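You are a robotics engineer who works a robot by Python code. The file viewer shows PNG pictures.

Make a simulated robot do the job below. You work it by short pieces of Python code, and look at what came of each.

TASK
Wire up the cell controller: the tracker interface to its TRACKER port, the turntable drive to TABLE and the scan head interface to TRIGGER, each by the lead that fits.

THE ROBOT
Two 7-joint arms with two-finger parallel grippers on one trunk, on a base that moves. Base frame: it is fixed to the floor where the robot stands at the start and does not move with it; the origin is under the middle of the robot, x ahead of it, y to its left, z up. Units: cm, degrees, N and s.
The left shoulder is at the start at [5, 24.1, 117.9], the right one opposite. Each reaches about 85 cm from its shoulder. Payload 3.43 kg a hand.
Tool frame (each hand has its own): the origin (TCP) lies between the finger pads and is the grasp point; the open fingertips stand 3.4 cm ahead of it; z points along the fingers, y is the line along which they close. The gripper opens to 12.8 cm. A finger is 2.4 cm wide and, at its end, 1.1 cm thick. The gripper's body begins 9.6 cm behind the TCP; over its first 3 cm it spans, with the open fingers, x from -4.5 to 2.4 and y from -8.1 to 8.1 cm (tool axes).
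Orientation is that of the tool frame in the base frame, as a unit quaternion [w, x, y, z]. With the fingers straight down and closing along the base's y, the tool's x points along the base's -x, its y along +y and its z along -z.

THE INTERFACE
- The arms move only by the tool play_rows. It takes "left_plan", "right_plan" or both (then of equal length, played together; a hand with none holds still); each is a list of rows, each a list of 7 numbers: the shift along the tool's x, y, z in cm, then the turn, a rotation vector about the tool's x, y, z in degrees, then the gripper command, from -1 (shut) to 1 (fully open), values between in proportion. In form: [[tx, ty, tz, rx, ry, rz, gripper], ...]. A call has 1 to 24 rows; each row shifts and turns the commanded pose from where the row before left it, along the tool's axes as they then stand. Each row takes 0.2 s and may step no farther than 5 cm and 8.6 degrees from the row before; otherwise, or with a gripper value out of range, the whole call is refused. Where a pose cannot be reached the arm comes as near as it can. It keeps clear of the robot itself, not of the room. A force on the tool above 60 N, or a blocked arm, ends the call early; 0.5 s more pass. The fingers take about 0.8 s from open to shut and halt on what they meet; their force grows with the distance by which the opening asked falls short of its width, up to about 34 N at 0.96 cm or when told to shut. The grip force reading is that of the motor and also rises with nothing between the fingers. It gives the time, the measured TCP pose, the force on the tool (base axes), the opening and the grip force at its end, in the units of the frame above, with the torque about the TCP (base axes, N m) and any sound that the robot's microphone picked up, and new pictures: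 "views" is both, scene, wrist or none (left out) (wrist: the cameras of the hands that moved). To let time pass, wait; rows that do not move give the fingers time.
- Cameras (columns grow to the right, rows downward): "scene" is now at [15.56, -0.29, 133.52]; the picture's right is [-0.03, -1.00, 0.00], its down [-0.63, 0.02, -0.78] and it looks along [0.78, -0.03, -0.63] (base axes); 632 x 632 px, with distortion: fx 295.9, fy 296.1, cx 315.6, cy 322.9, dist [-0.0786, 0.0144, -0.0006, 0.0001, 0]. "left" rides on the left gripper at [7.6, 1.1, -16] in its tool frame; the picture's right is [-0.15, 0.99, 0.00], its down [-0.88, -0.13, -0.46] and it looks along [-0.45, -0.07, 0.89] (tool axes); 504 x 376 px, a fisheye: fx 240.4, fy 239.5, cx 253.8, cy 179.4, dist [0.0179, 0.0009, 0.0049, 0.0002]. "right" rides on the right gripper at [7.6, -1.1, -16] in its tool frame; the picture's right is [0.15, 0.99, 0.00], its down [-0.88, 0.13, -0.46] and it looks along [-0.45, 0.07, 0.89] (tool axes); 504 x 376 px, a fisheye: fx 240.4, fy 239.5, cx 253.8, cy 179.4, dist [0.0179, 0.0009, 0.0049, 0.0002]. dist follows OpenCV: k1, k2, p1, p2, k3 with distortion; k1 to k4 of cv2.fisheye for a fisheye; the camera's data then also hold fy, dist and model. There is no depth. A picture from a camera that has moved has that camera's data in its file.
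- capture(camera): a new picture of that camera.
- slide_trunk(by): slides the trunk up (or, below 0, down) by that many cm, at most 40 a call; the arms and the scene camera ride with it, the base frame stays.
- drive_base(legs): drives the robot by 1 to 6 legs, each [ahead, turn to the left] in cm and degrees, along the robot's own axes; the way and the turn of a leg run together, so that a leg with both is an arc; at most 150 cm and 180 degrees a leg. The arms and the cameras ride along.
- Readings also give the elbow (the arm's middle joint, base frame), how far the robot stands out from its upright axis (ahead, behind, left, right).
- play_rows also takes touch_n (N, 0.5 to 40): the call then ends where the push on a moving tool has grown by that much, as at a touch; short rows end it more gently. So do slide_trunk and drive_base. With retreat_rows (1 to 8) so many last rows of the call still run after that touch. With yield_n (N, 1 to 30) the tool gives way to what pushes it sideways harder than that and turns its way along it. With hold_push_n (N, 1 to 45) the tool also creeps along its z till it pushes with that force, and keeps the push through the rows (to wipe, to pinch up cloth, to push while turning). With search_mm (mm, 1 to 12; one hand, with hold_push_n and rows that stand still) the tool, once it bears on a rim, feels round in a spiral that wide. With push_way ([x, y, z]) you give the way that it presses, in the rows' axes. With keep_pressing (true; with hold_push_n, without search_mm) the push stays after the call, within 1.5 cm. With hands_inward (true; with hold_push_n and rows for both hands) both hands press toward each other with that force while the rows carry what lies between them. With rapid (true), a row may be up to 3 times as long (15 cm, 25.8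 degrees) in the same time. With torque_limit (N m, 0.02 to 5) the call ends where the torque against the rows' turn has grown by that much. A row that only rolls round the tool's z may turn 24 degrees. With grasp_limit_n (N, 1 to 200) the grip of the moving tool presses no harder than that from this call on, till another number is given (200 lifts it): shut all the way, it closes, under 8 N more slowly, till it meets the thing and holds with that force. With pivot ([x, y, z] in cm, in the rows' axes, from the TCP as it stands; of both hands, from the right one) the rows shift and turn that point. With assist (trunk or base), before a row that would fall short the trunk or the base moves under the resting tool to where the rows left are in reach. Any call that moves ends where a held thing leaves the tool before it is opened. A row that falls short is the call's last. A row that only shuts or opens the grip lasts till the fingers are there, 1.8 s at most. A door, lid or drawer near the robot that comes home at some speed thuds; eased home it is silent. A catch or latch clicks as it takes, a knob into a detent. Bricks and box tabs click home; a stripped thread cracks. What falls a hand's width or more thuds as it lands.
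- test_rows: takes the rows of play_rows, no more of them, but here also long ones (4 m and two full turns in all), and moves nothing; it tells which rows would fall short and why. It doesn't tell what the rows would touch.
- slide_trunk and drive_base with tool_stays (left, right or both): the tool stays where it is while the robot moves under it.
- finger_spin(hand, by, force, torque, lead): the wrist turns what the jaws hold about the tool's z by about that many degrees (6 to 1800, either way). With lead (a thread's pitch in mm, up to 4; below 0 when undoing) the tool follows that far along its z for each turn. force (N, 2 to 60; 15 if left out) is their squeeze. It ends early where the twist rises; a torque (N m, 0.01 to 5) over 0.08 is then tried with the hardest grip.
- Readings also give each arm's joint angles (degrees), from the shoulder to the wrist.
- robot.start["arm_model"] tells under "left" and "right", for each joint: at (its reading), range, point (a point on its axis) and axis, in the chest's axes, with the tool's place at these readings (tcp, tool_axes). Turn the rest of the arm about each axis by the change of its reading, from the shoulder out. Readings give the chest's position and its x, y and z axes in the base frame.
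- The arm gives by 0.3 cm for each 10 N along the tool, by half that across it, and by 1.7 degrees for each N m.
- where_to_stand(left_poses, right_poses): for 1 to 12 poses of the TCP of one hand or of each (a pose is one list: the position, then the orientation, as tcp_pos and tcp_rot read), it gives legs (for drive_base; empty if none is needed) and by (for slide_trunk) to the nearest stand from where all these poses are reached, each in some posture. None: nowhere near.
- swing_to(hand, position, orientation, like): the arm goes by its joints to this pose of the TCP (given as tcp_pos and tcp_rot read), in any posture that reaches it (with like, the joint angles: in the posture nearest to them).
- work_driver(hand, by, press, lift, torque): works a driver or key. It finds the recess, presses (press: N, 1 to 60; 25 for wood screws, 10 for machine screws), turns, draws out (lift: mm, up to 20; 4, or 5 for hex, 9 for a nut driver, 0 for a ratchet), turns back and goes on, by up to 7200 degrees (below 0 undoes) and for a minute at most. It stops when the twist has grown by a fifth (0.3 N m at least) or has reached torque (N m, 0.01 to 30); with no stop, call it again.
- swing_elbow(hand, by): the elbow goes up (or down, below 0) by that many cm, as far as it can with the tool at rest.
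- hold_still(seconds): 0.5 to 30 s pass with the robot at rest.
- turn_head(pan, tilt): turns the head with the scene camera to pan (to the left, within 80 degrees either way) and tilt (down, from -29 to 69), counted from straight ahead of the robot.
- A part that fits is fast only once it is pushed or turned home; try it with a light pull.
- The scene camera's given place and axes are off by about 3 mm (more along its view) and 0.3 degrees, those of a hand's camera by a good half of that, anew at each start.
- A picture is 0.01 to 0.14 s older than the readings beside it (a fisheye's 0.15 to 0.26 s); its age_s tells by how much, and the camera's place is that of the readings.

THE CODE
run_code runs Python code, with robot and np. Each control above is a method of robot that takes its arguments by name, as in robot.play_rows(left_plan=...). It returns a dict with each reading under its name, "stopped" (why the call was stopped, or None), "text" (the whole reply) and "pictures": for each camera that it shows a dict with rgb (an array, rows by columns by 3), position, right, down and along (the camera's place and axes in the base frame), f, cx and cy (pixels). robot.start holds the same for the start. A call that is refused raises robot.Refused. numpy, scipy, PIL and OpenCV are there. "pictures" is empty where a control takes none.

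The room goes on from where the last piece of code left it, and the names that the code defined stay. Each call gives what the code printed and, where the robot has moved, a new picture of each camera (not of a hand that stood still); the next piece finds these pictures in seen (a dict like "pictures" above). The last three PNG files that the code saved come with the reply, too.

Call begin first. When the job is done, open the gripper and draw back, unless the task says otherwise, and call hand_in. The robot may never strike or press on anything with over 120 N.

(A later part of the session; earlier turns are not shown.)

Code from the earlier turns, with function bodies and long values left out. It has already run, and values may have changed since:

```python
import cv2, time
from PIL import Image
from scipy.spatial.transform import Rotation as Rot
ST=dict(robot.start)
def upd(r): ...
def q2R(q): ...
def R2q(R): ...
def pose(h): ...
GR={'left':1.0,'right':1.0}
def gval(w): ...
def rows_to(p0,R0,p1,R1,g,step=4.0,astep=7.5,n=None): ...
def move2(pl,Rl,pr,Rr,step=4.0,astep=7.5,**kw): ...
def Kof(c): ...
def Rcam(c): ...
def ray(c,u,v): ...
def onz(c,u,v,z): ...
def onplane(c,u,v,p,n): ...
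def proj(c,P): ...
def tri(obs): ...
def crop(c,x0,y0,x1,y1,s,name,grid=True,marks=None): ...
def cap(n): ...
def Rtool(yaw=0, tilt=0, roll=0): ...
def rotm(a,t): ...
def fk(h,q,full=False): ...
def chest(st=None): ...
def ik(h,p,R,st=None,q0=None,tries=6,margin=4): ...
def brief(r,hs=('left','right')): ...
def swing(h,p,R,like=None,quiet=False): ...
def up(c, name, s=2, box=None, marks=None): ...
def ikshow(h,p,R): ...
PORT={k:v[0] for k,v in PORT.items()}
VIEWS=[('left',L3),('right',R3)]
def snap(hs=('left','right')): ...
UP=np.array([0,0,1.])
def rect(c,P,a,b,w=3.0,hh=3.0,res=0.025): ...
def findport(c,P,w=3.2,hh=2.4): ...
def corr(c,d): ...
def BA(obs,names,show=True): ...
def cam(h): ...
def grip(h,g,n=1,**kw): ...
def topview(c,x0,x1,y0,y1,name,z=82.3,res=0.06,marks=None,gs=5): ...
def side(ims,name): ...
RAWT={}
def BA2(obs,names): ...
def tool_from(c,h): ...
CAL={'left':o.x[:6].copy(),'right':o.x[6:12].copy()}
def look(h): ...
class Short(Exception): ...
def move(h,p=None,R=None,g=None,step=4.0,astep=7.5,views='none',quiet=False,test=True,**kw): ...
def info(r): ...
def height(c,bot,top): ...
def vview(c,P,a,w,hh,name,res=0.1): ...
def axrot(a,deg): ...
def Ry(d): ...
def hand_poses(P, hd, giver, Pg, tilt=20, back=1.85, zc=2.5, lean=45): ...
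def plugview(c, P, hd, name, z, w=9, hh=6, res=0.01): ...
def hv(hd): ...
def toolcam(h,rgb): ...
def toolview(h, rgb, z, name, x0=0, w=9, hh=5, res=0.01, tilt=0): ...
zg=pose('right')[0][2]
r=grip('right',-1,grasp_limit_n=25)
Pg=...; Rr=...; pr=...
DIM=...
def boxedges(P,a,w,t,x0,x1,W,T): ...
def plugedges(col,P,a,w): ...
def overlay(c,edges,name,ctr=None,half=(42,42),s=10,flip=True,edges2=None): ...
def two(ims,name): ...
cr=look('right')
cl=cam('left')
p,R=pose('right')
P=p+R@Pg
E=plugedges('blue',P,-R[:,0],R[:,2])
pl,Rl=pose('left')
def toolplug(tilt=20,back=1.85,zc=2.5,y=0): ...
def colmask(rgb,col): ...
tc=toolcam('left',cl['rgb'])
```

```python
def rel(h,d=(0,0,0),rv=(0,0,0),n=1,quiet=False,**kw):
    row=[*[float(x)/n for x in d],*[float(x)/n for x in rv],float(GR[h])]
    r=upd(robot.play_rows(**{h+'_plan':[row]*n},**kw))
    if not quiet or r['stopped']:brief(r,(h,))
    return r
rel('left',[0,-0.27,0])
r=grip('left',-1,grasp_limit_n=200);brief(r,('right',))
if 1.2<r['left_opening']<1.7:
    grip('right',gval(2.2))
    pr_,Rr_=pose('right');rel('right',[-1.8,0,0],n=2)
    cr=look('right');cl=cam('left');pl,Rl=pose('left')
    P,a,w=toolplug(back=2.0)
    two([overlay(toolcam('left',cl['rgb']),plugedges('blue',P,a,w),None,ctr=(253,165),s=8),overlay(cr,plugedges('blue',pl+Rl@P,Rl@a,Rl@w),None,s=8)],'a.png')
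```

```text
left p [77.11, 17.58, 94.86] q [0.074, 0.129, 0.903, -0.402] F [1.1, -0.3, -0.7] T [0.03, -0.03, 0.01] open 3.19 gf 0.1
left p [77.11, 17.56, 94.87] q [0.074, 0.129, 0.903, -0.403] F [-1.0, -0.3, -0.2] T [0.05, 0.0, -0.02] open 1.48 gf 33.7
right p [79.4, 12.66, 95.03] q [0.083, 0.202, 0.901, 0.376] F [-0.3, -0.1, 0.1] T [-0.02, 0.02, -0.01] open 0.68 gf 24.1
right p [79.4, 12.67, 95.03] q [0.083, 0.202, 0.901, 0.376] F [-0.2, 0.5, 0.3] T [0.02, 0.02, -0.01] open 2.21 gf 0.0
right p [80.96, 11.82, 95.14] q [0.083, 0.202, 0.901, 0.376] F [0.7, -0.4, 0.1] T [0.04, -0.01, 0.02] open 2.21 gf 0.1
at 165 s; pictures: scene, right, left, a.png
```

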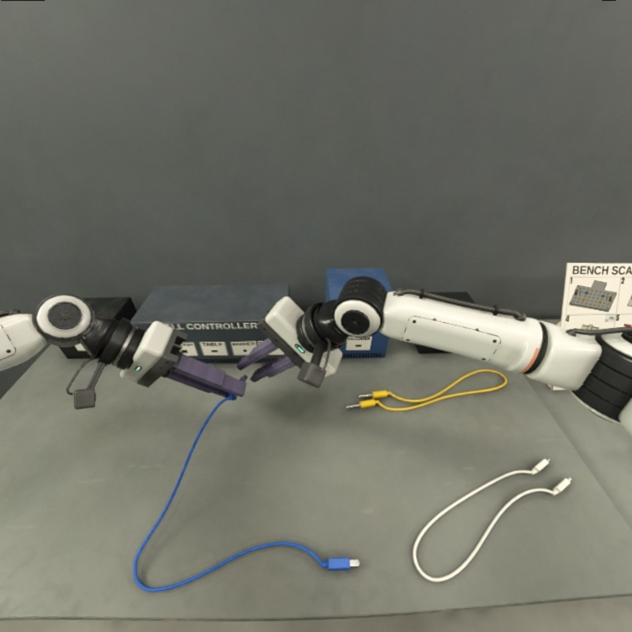

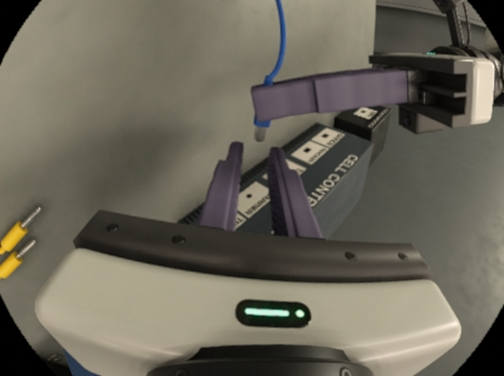

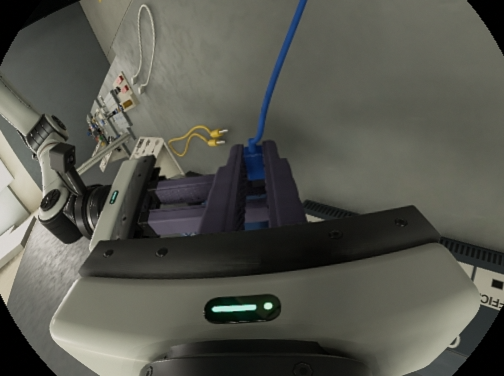

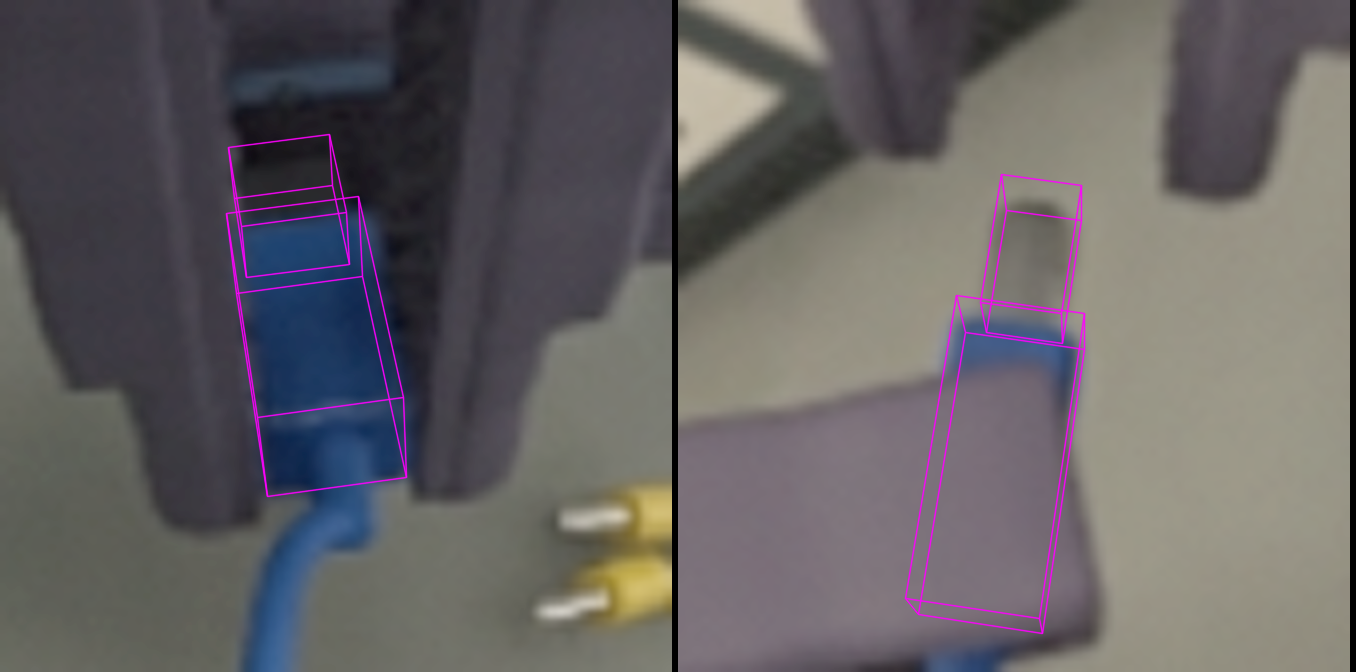

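```python
DIM['blue'].update(W=1.55,T=1.2)
rel('right',[0,0,-6],n=3,quiet=True)
move('right',[72,-10,100],Rtool(0,15),quiet=True)
HDP={k:-4.6 for k in PORT}
HOLD={}
HOLD['left']=dict(col='blue',tilt=20,back=1.85,zc=2.45,y=0.0)
def heldplug(h):
    H=HOLD[h];return toolplug(H['tilt'],H['back'],H['zc'],H['y'])
def portpose(h,k,gap,off=(0,0)):
    # gap: from the plug's nose to the port face; off: (left, up)
    H=HOLD[h];R=Rtool(HDP[k],H['tilt']);P,a,w=heldplug(h);n=hv(HDP[k]);l=np.array([-n[1],n[0],0])
    nose=P+a*DIM[H['col']]['tl'];return PORT[k]-n*gap+l*off[0]+UP*off[1]-R@nose,R
move('left',[82,30,94],Rtool(-4.6,20),step=2,astep=5)
move('left',[87,48,92],Rtool(-4.6,20),step=2)
move('left',*portpose('left','DATA',3.0),step=2)
cl=look('left');VIEWS.append(('left',cap('left')))
up(cl,'a.png',8,(200,125,310,225))
def platview(c,k,name,w=9,hh=7):
    n=hv(HDP[k]);l=np.array([-n[1],n[0],0]);im,X,Y=rect(c,PORT[k],-l,-UP,w,hh,0.01)
    cv2.drawMarker(im,(int(w*50),int(hh*50)),(255,0,255),0,15,1);Image.fromarray(im).save(name)
platview(corr(VIEWS[2][1],CAL['left']),'DATA','b.png',w=15,hh=9)
```

```text
left p [82.12, 29.92, 93.87] q [0.174, 0.041, 0.984, -0.006] F [0.2, -0.9, -0.7] T [0.03, -0.03, -0.03] open 1.48 gf 33.9
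left p [86.91, 47.9, 92.05] q [0.173, 0.039, 0.984, -0.009] F [0.4, 0.5, 0.1] T [0.0, 0.01, -0.02] open 1.48 gf 34.3
left p [91.95, 55.73, 88.52] q [0.173, 0.039, 0.984, -0.009] F [0.2, -0.5, -0.2] T [0.0, -0.04, 0.0] open 1.48 gf 33.7
at 175 s; pictures: scene, right, left, a.png, b.png
```

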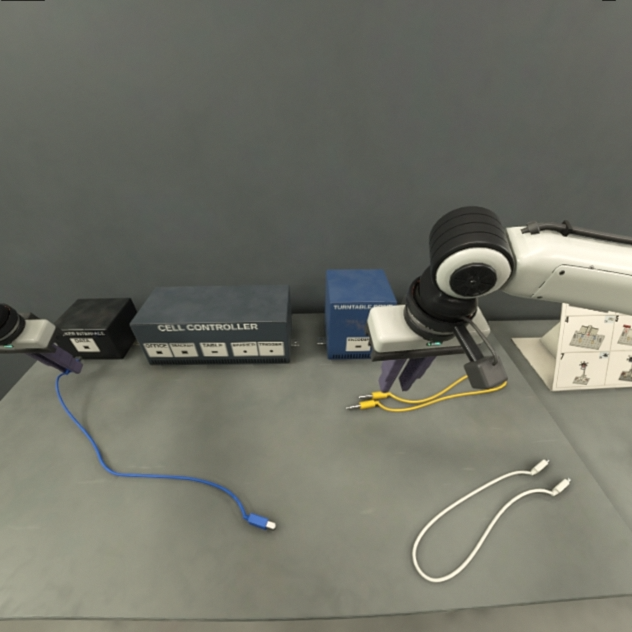

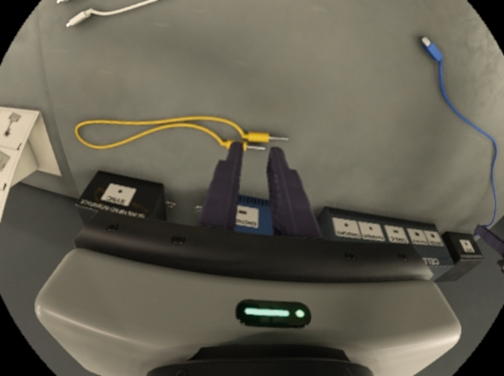

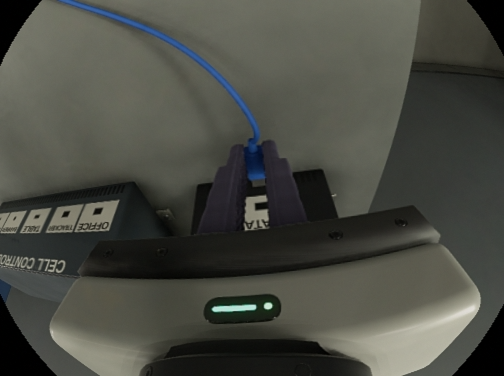

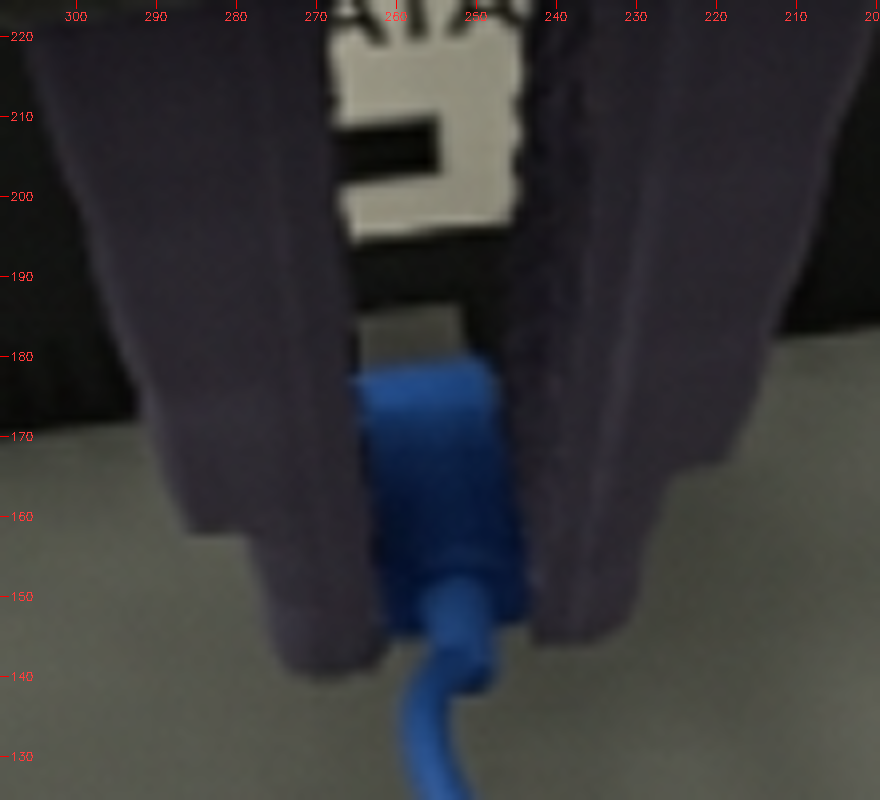

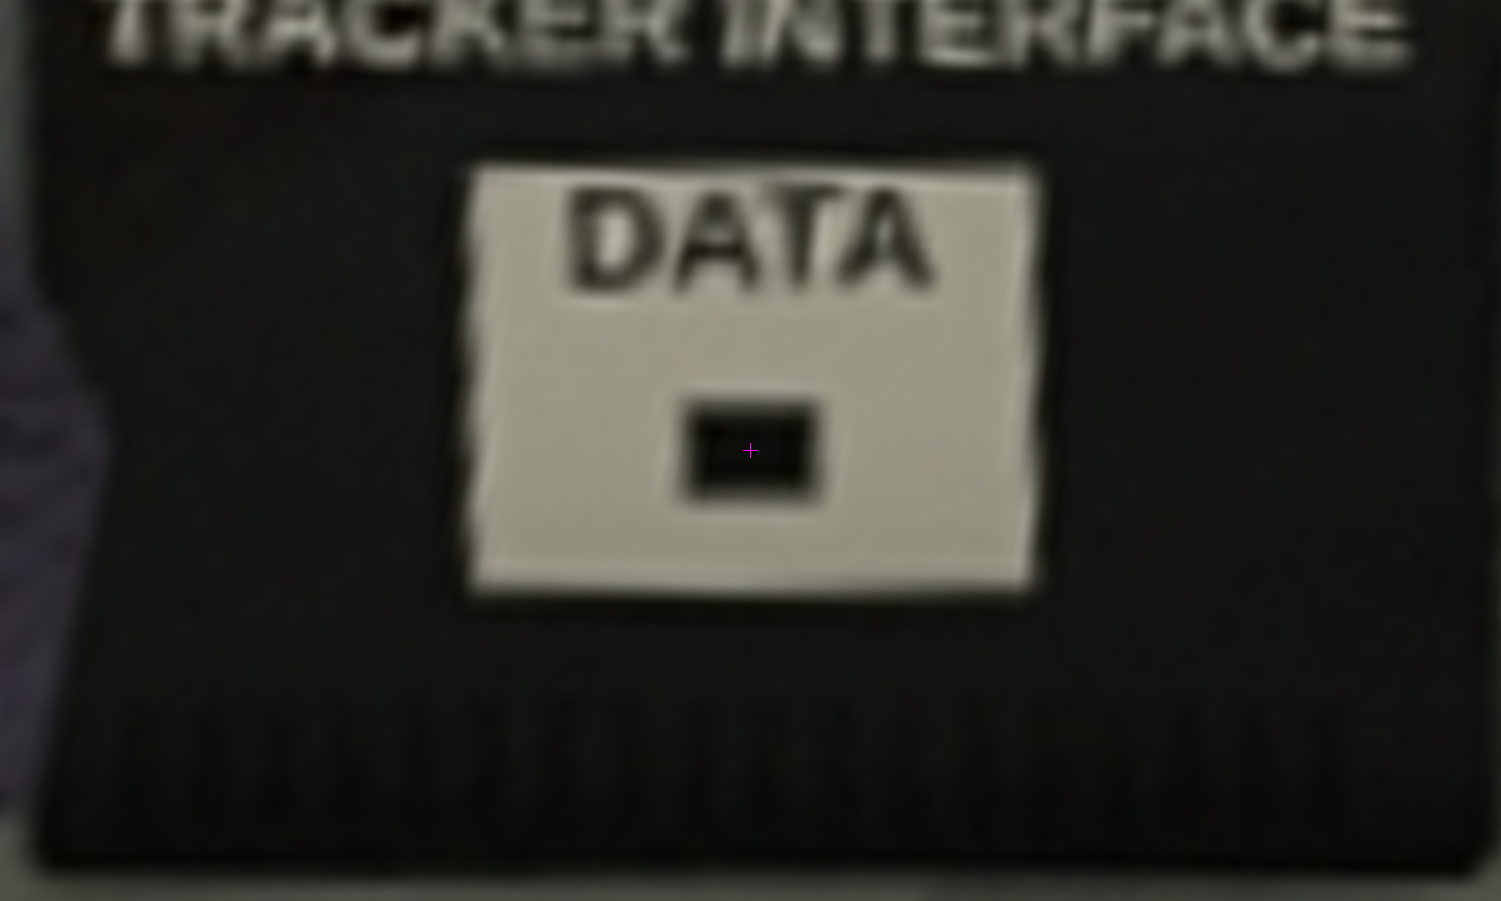

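```python
PS={'DATA':(1.3,.92),'TRACKER':(1.3,.92),'TABLE':(1.33,.56),'ENCODER':(1.33,.56),'TRIGGER':(.7,.7),'SYNC':(.7,.7)}
def portedges(k):
    n=hv(HDP[k]);l=np.array([-n[1],n[0],0]);w,hh=PS[k];V=[PORT[k]+l*a*w/2+UP*b*hh/2 for a,b in((1,1),(1,-1),(-1,-1),(-1,1))]
    return [(V[i],V[(i+1)%4]) for i in range(4)]
def tool_of(c,h):
    ct=corr(RAWT[h],CAL[h]);R=Rot.from_matrix(Rcam(c)@Rcam(ct).T).as_matrix();return c['position']-R@ct['position'],R
def check(h,k,name='a.png',s=14,half=(24,30),dy=8):
    c=look(h);p,R=tool_of(c,h);P,a,w=heldplug(h);H=HOLD[h]
    E=plugedges(H['col'],p+R@P,R@a,R@w);nose=p+R@(P+a*DIM[H['col']]['tl'])
    n=hv(HDP[k]);l=np.array([-n[1],n[0],0]);d=nose-PORT[k];p2,R2=pose(h);d2=p2+R2@(P+a*DIM[H['col']]['tl'])-PORT[k]
    print('nose rel port (in,left,up): cam',np.array([d@n,d@l,d[2]]),'tcp',np.array([d2@n,d2@l,d2[2]]),'F',ST[h+'_wrist_force'])
    ctr=proj(c,p+R@P)[0]+[0,dy]
    two([overlay(c,[],None,ctr=ctr,half=half,s=s),overlay(c,E,None,ctr=ctr,half=half,s=s,edges2=portedges(k))],name);return c
c3=check('left','DATA','a.png')
move('left',*portpose('left','DATA',0.7),step=0.6,touch_n=3)
c4=check('left','DATA','b.png')
```

```text
nose rel port (in,left,up): cam [-3.11  0.13 -0.12] tcp [-3.2   0.16 -0.08] F [0.7, -0.2, -0.4]
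left p [94.51, 55.31, 88.57] q [0.172, 0.039, 0.984, -0.006] F [-0.4, 0.7, -0.4] T [-0.02, -0.01, 0.01] open 1.48 gf 33.9
nose rel port (in,left,up): cam [-0.35 -0.08 -0.23] tcp [-0.61 -0.01 -0.07] F [0.3, 0.3, -0.7]
at 177 s; pictures: scene, left, a.png, b.png
```

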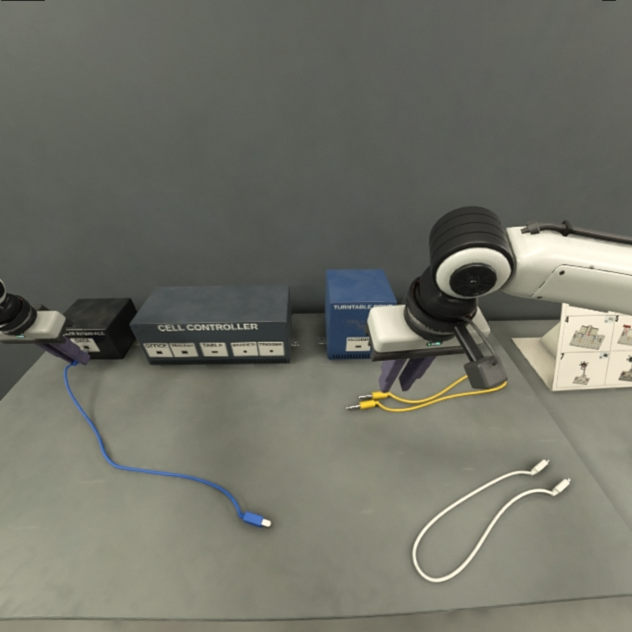

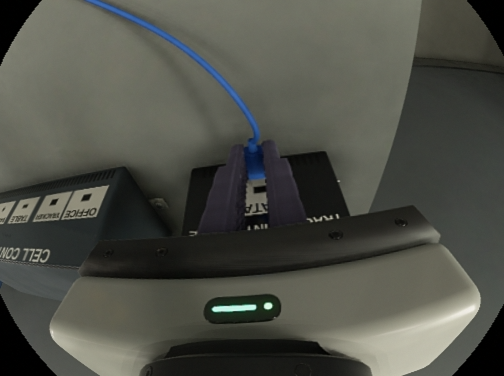

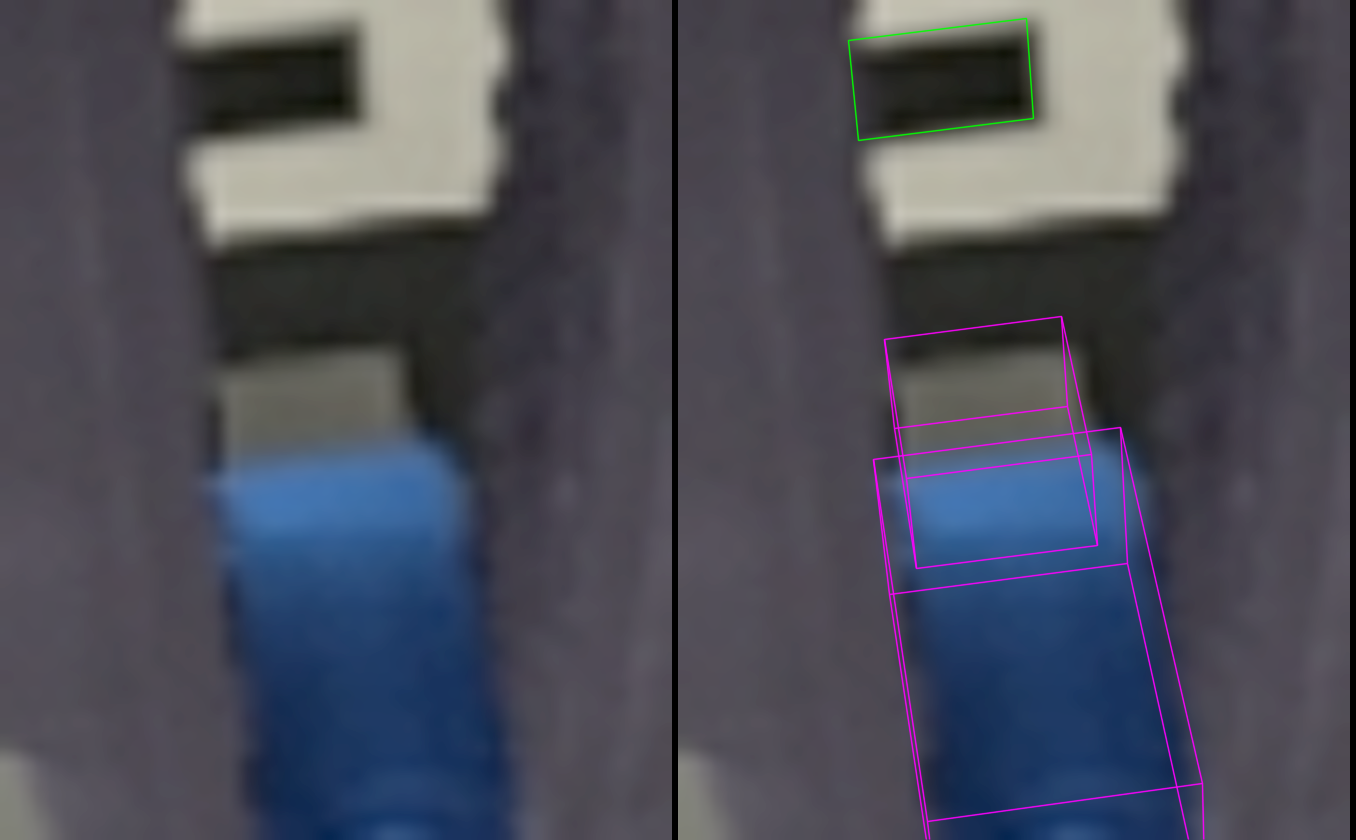

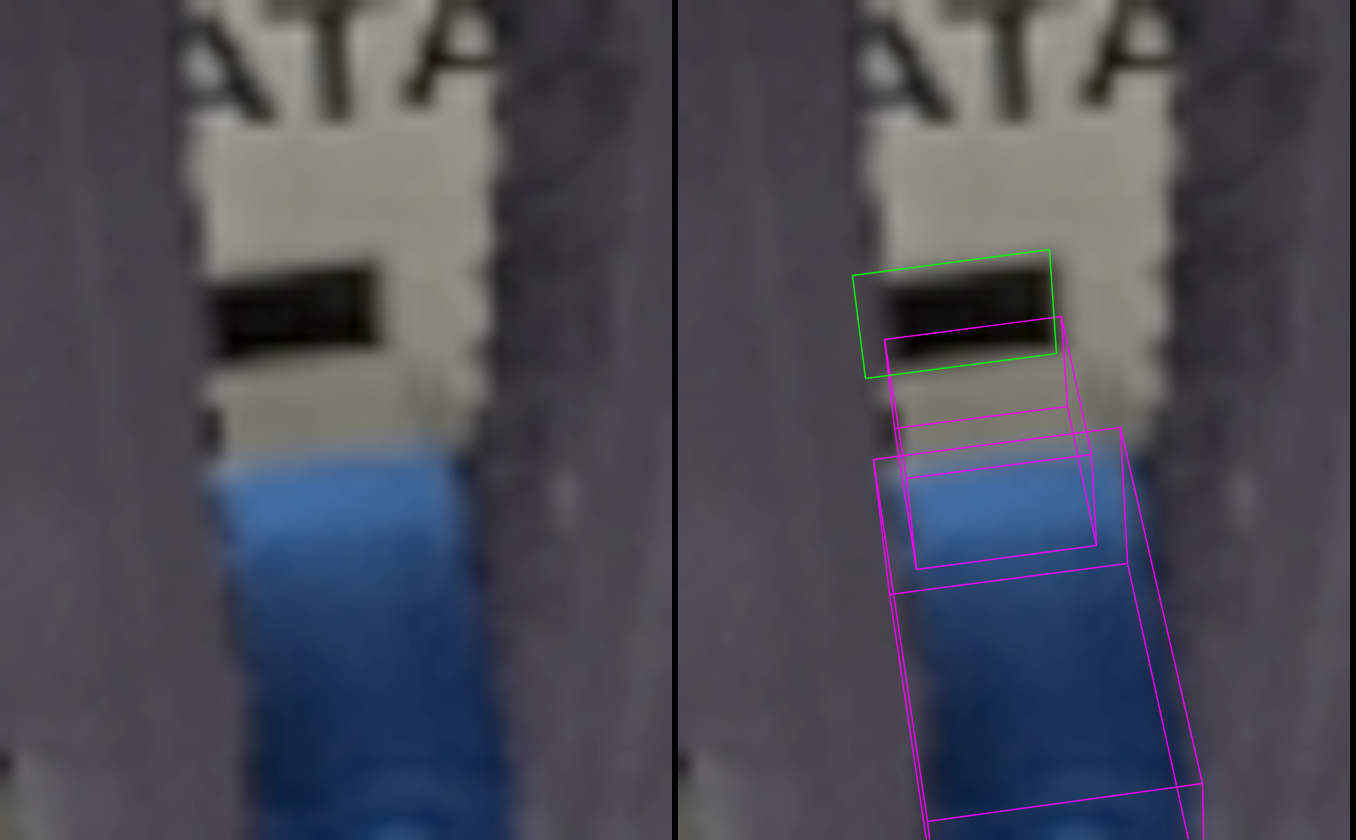

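```python
HOLD['left'].update(y=-0.1,back=1.8)
def relp(h,k,din=0,dl=0,du=0,n=1,**kw):
    nn=hv(HDP[k]);l=np.array([-nn[1],nn[0],0]);R=pose(h)[1]
    return rel(h,R.T@(nn*din+l*dl+UP*du),n=n,**kw)
def noserel(h,k):
    P,a,w=heldplug(h);p,R=pose(h);nn=hv(HDP[k]);l=np.array([-nn[1],nn[0],0]);d=p+R@(P+a*DIM[HOLD[h]['col']]['tl'])-PORT[k]
    F=np.array(ST[h+'_wrist_force']);print('   nose',np.array([d@nn,d@l,d[2]]),'F',np.array([F@nn,F@l,F[2]]));return d@nn
relp('left','DATA',0,0.15,0.1);noserel('left','DATA')
relp('left','DATA',1.5,n=15,touch_n=4);noserel('left','DATA')
c5=check('left','DATA')
```

```text
left p [94.45, 55.48, 88.64] q [0.172, 0.038, 0.984, -0.005] F [0.2, 0.5, -1.9] T [0.0, -0.01, -0.01] open 1.48 gf 34.3
   nose [-0.71  0.04  0.02] F [ 0.16  0.51 -1.9 ]
left p [95.02, 55.43, 88.76] q [0.173, 0.038, 0.984, -0.005] F [-1.6, -0.2, 1.9] T [-0.02, -0.04, 0.02] open 1.48 gf 33.7
STOPPED: stopped in row 9 (left hand): the force on the tool changed by as much as was asked; the commanded pose now lies on the row's line, as far along as the tool got
   nose [-0.13  0.03  0.15] F [-1.58 -0.33  1.9 ]
nose rel port (in,left,up): cam [-0.13 -0.24  0.1 ] tcp [-0.14  0.02  0.14] F [-0.2, -0.4, 4.3]
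at 180 s; pictures: scene, left, a.png
```

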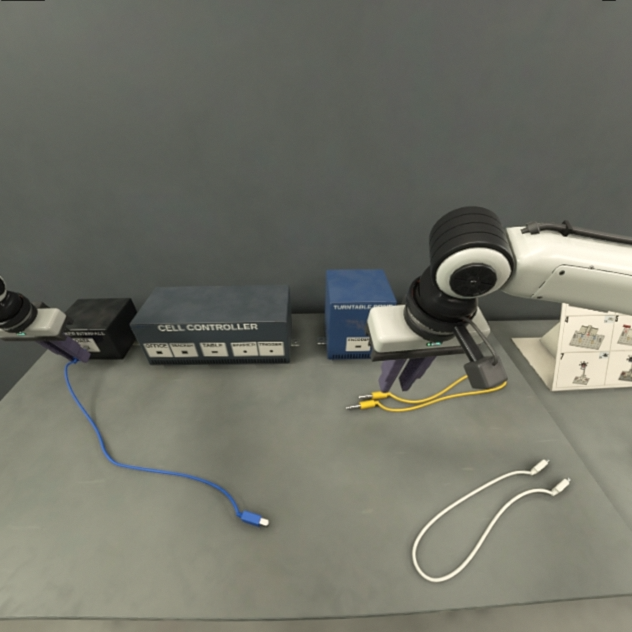

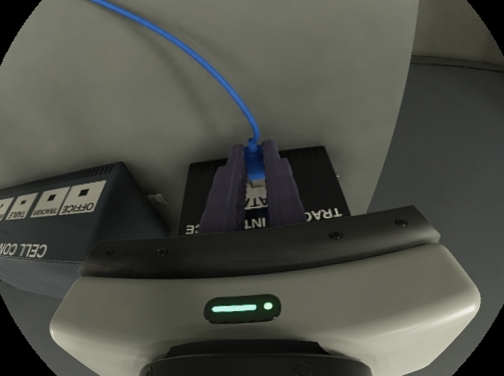

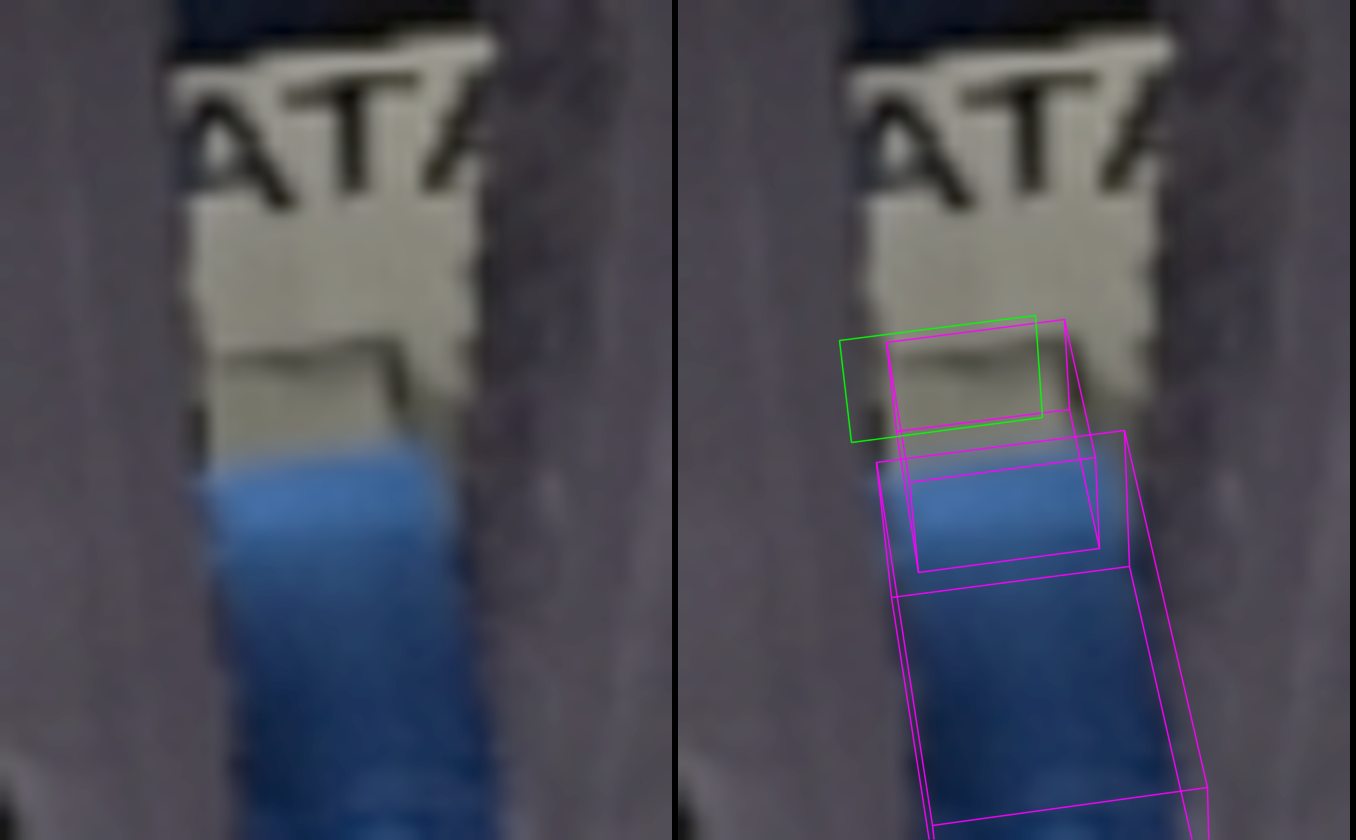

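```python
relp('left','DATA',0,0,0.1);noserel('left','DATA')
relp('left','DATA',1.0,n=12,touch_n=7);noserel('left','DATA')
c5=check('left','DATA')
```

```text
left p [95.01, 55.43, 88.75] q [0.174, 0.039, 0.984, -0.005] F [0.4, 0.5, 2.0] T [-0.02, -0.07, 0.02] open 1.48 gf 33.8
   nose [-0.14  0.02  0.15] F [0.36 0.53 2.  ]
left p [95.64, 55.41, 88.81] q [0.17, 0.04, 0.985, -0.006] F [-3.2, -0.2, 1.6] T [-0.03, -0.04, -0.02] open 1.48 gf 33.9
STOPPED: stopped in row 11 (left hand): the force on the tool changed by as much as was asked; the commanded pose now lies on the row's line, as far along as the tool got
   nose [0.47 0.04 0.17] F [-3.17 -0.46  1.6 ]
nose rel port (in,left,up): cam [ 0.39 -0.1   0.09] tcp [0.47 0.05 0.18] F [-3.5, -0.6, 2.3]
at 184 s; pictures: scene, left, a.png
```

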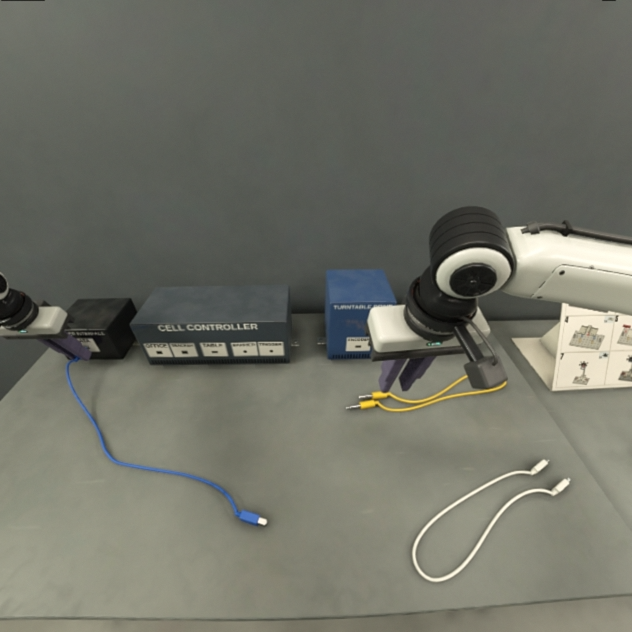

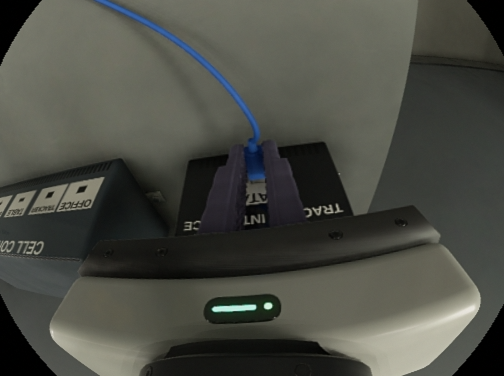

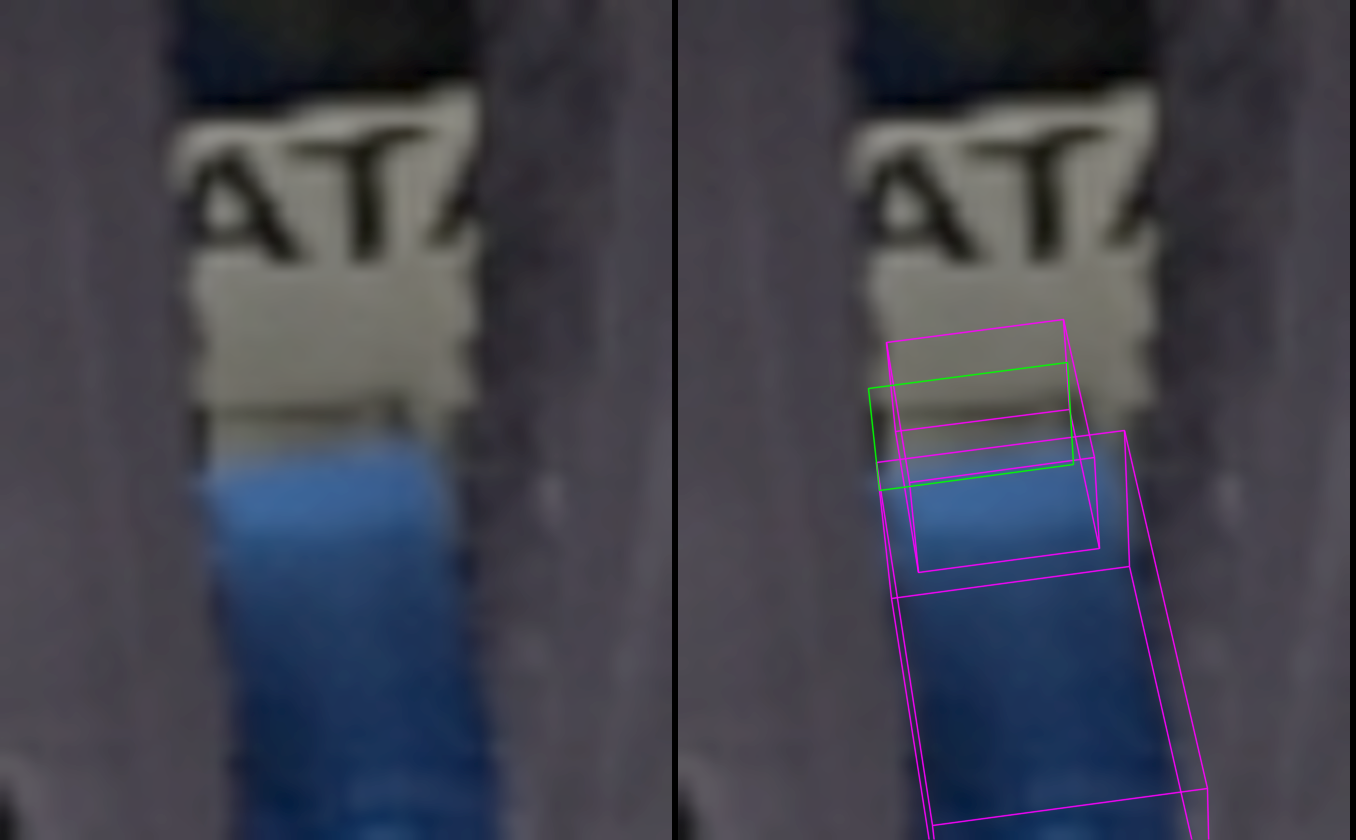

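```python
def push(h,k,N,n=8,**kw):
    way=pose(h)[1].T@hv(HDP[k])
    r=upd(robot.play_rows(**{h+'_plan':[[0,0,0,0,0,0,GR[h]]]*n},hold_push_n=N,push_way=[float(x) for x in way],**kw));brief(r,(h,));noserel(h,k);return r
relp('left','DATA',0,0,0.05)
r=push('left','DATA',15,n=10)
c5=check('left','DATA')
```

```text
left p [95.62, 55.43, 88.78] q [0.174, 0.041, 0.984, -0.007] F [-3.5, -2.4, 0.3] T [-0.04, -0.01, -0.07] open 1.48 gf 34.5
left p [96.24, 55.25, 88.86] q [0.165, 0.042, 0.985, -0.008] F [-15.7, -2.9, 3.9] T [-0.11, 0.25, -0.11] open 1.48 gf 34.4
heard snap
  >> heard: snap
   nose [ 1.06 -0.1   0.19] F [-15.42  -4.15   3.9 ]
nose rel port (in,left,up): cam [ 1.07 -0.16  0.19] tcp [ 1.06 -0.1   0.19] F [-15.8, -3.4, 3.7]
at 187 s; pictures: scene, left, a.png
```

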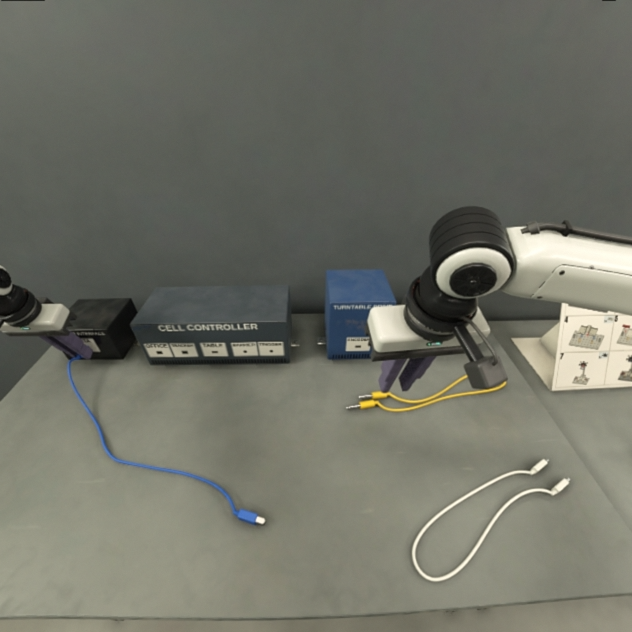

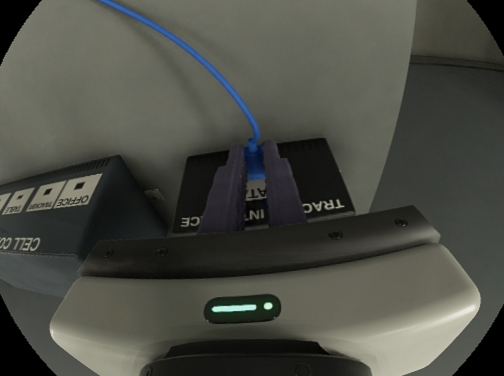

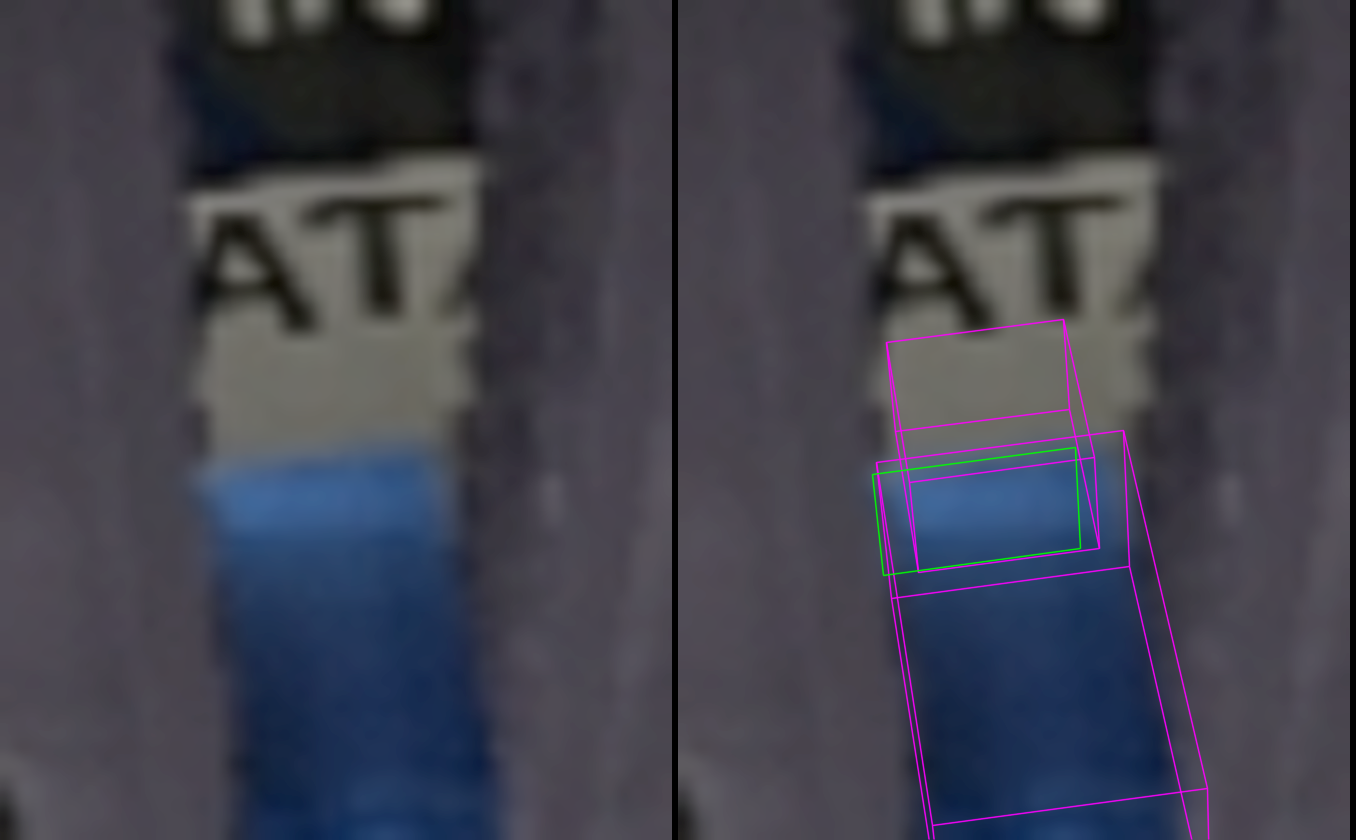

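```python
def Fport(h,k):
    upd(robot.hold_still(seconds=0.5));nn=hv(HDP[k]);l=np.array([-nn[1],nn[0],0]);F=np.array(ST[h+'_wrist_force']);return np.array([F@nn,F@l,F[2]])
def tug(h,k,target=3.0,maxd=1.2):
    d=0
    while d<maxd:
        F=Fport(h,k);noserel(h,k)
        if F[0]>=target:break
        s=0.15 if F[0]<-5 else 0.07
        relp(h,k,-s,np.clip(F[1]*0.012,-.05,.05),np.clip(F[2]*0.015,-.05,.05),quiet=True);d+=s
    return F,d
print(tug('left','DATA'))
```

```text
nose [ 1.06 -0.1   0.19] F [-15.5   -4.36   2.4 ]
   nose [ 1.07 -0.1   0.2 ] F [-12.5   -3.01   1.9 ]
   nose [ 1.07 -0.09  0.2 ] F [-8.49 -1.69  1.4 ]
   nose [ 1.07 -0.1   0.2 ] F [-5.67 -0.66  1.4 ]
   nose [ 1.07 -0.09  0.2 ] F [-3.6  -0.19 -0.4 ]
   nose [ 1.06 -0.08  0.2 ] F [-0.94  0.43 -2.3 ]
   nose [ 1.07 -0.09  0.2 ] F [ 0.72 -0.24 -2.2 ]
   nose [ 1.06 -0.09  0.2 ] F [ 2.89  0.23 -2.9 ]
   nose [ 1.06 -0.09  0.2 ] F [ 4.73  1.08 -2.6 ]
(array([ 4.73,  1.08, -2.6 ]), 0.8800000000000001)
at 195 s; pictures: scene
```

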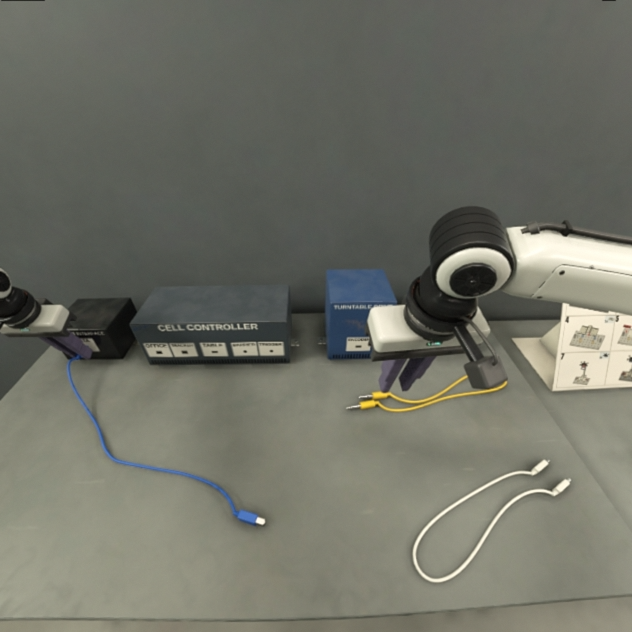

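```python
relp('left','DATA',0.2,0,-0.03);print(Fport('left','DATA'))
grip('left',gval(3.6))
rel('left',[0,0,-5],n=4)
move('left',[88,52,93],Rtool(5,35),g=gval(8),step=2)
cl=look('left');P=PORT['DATA'];overlay(cl,[],'a.png',ctr=proj(cl,P)[0],half=(50,40),s=9)
topview(cap('scene'),45,102,-15,68,'b.png',res=0.08)
```

```text
left p [96.2, 55.21, 88.81] q [0.174, 0.039, 0.984, -0.003] F [0.8, -0.1, 0.1] T [0.02, -0.03, 0.02] open 1.48 gf 34.0
[ 1.03 -0.32  0.7 ]
left p [96.13, 55.3, 88.87] q [0.174, 0.039, 0.984, -0.003] F [-0.2, 0.1, 0.6] T [0.0, 0.02, 0.01] open 3.58 gf 0.2
left p [94.39, 55.47, 93.54] q [0.175, 0.039, 0.984, -0.004] F [0.7, -0.8, -0.5] T [0.0, 0.03, 0.0] open 3.58 gf 0.2
left p [88.05, 51.88, 93.13] q [0.3, -0.042, 0.953, 0.013] F [-0.1, 0.4, 0.1] T [-0.02, 0.01, -0.01] open 8.0 gf 0.0
at 199 s; pictures: scene, left, a.png, b.png
```

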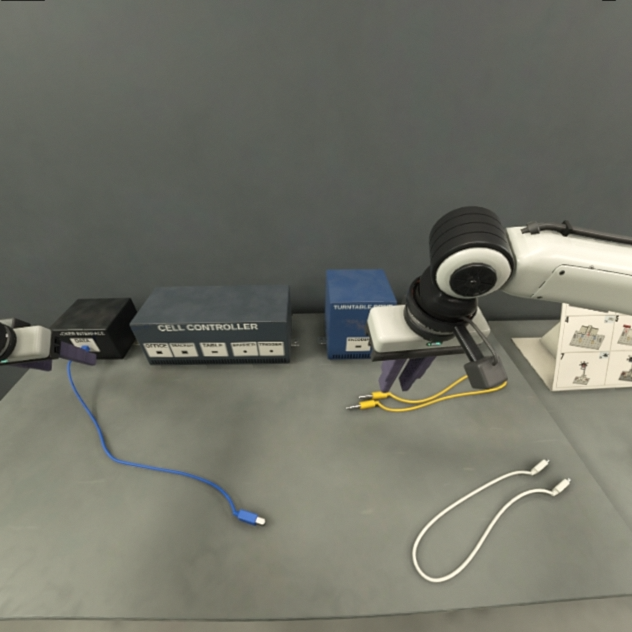

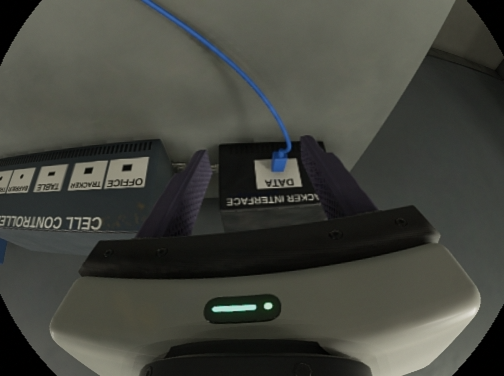

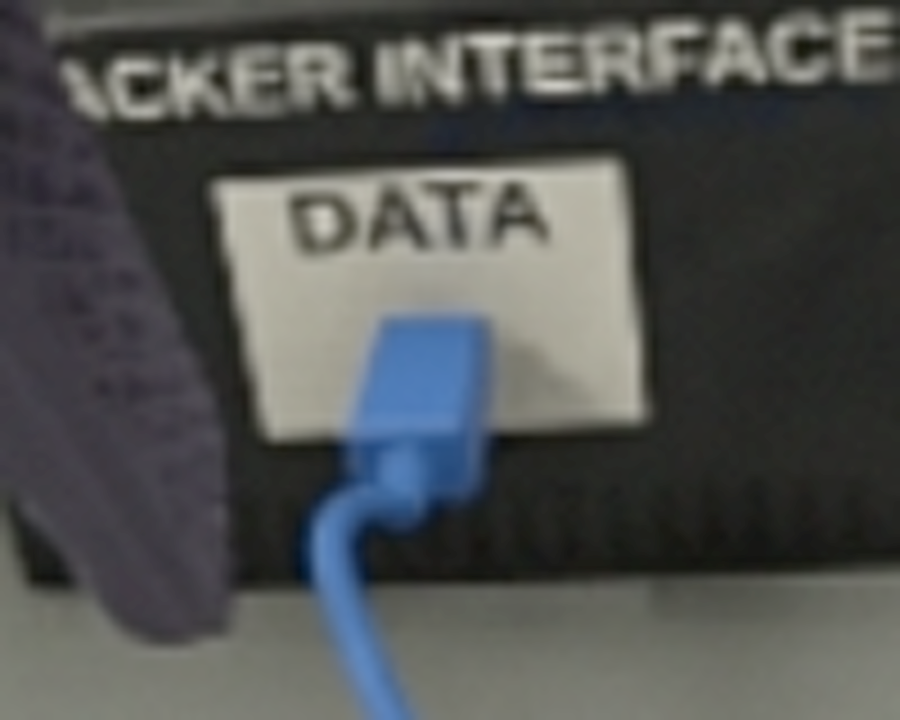

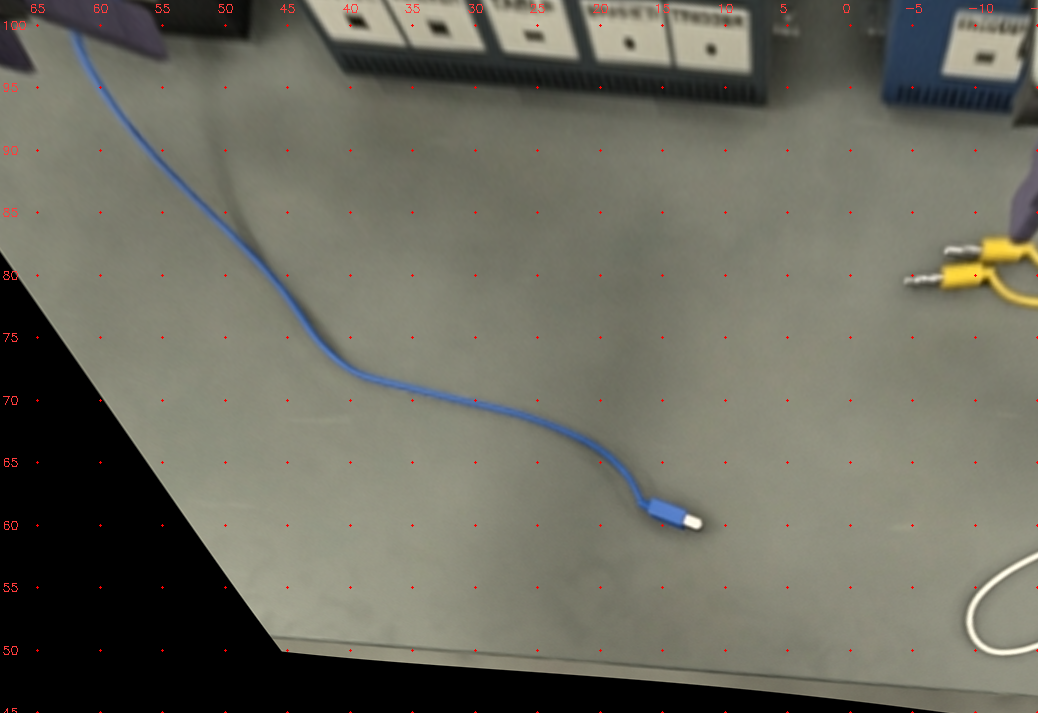

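```python
def hand_poses(P,hd,giver,Pg,tilt=20,back=1.85,zc=2.5,lean=45,rev=False):
    s=1 if giver=='right' else -1;a=hv(hd)
    Rg=axrot(a,s*lean)@Rtool(hd+(180 if rev else 0),0);pg=np.array(P)-Rg@np.array(Pg)
    Rr=axrot(a,s*(lean-90))@Rtool(hd,tilt);pr=np.array(P)-a*back-Rr@np.array([0,0,zc])
    return pg,Rg,pr,Rr
move('left',[76,45,102],Rtool(-10,20),g=gval(3.2),quiet=True)
pg,Rg,pr,Rr=hand_poses([78,15,93],-35,'right',[-1.35,0,2.8],rev=True);ikshow('right',pg,Rg);ikshow('left',pr,Rr)
move('right',[62,5,96],Rtool(45,0),g=gval(2.8),quiet=True)
move('right',[59.3,11.8,88],Rtool(68,0),step=2)
c=look('right');f=plugview(c,[60.3,14.3],-112,'a.png',83.55);print(ST['right_joint angles'])
```

```text
right 0.0 [ 86.  23. -98. 105.  59. -42. -54.] [ 34.24 -34.37  -2.23]
left 0.0 [ 71.  56. -78.  94. 123. -63.   3.] [23.08 48.67 -5.93]
right p [58.95, 11.81, 87.97] q [0.001, -0.558, 0.83, -0.001] F [-0.5, -0.7, 0.2] T [0.02, -0.02, -0.01] open 2.8 gf 0.0
[83.3, 0.5, -97.0, 105.3, 81.4, -84.9, 33.7]
at 205 s; pictures: scene, right, left, a.png
```

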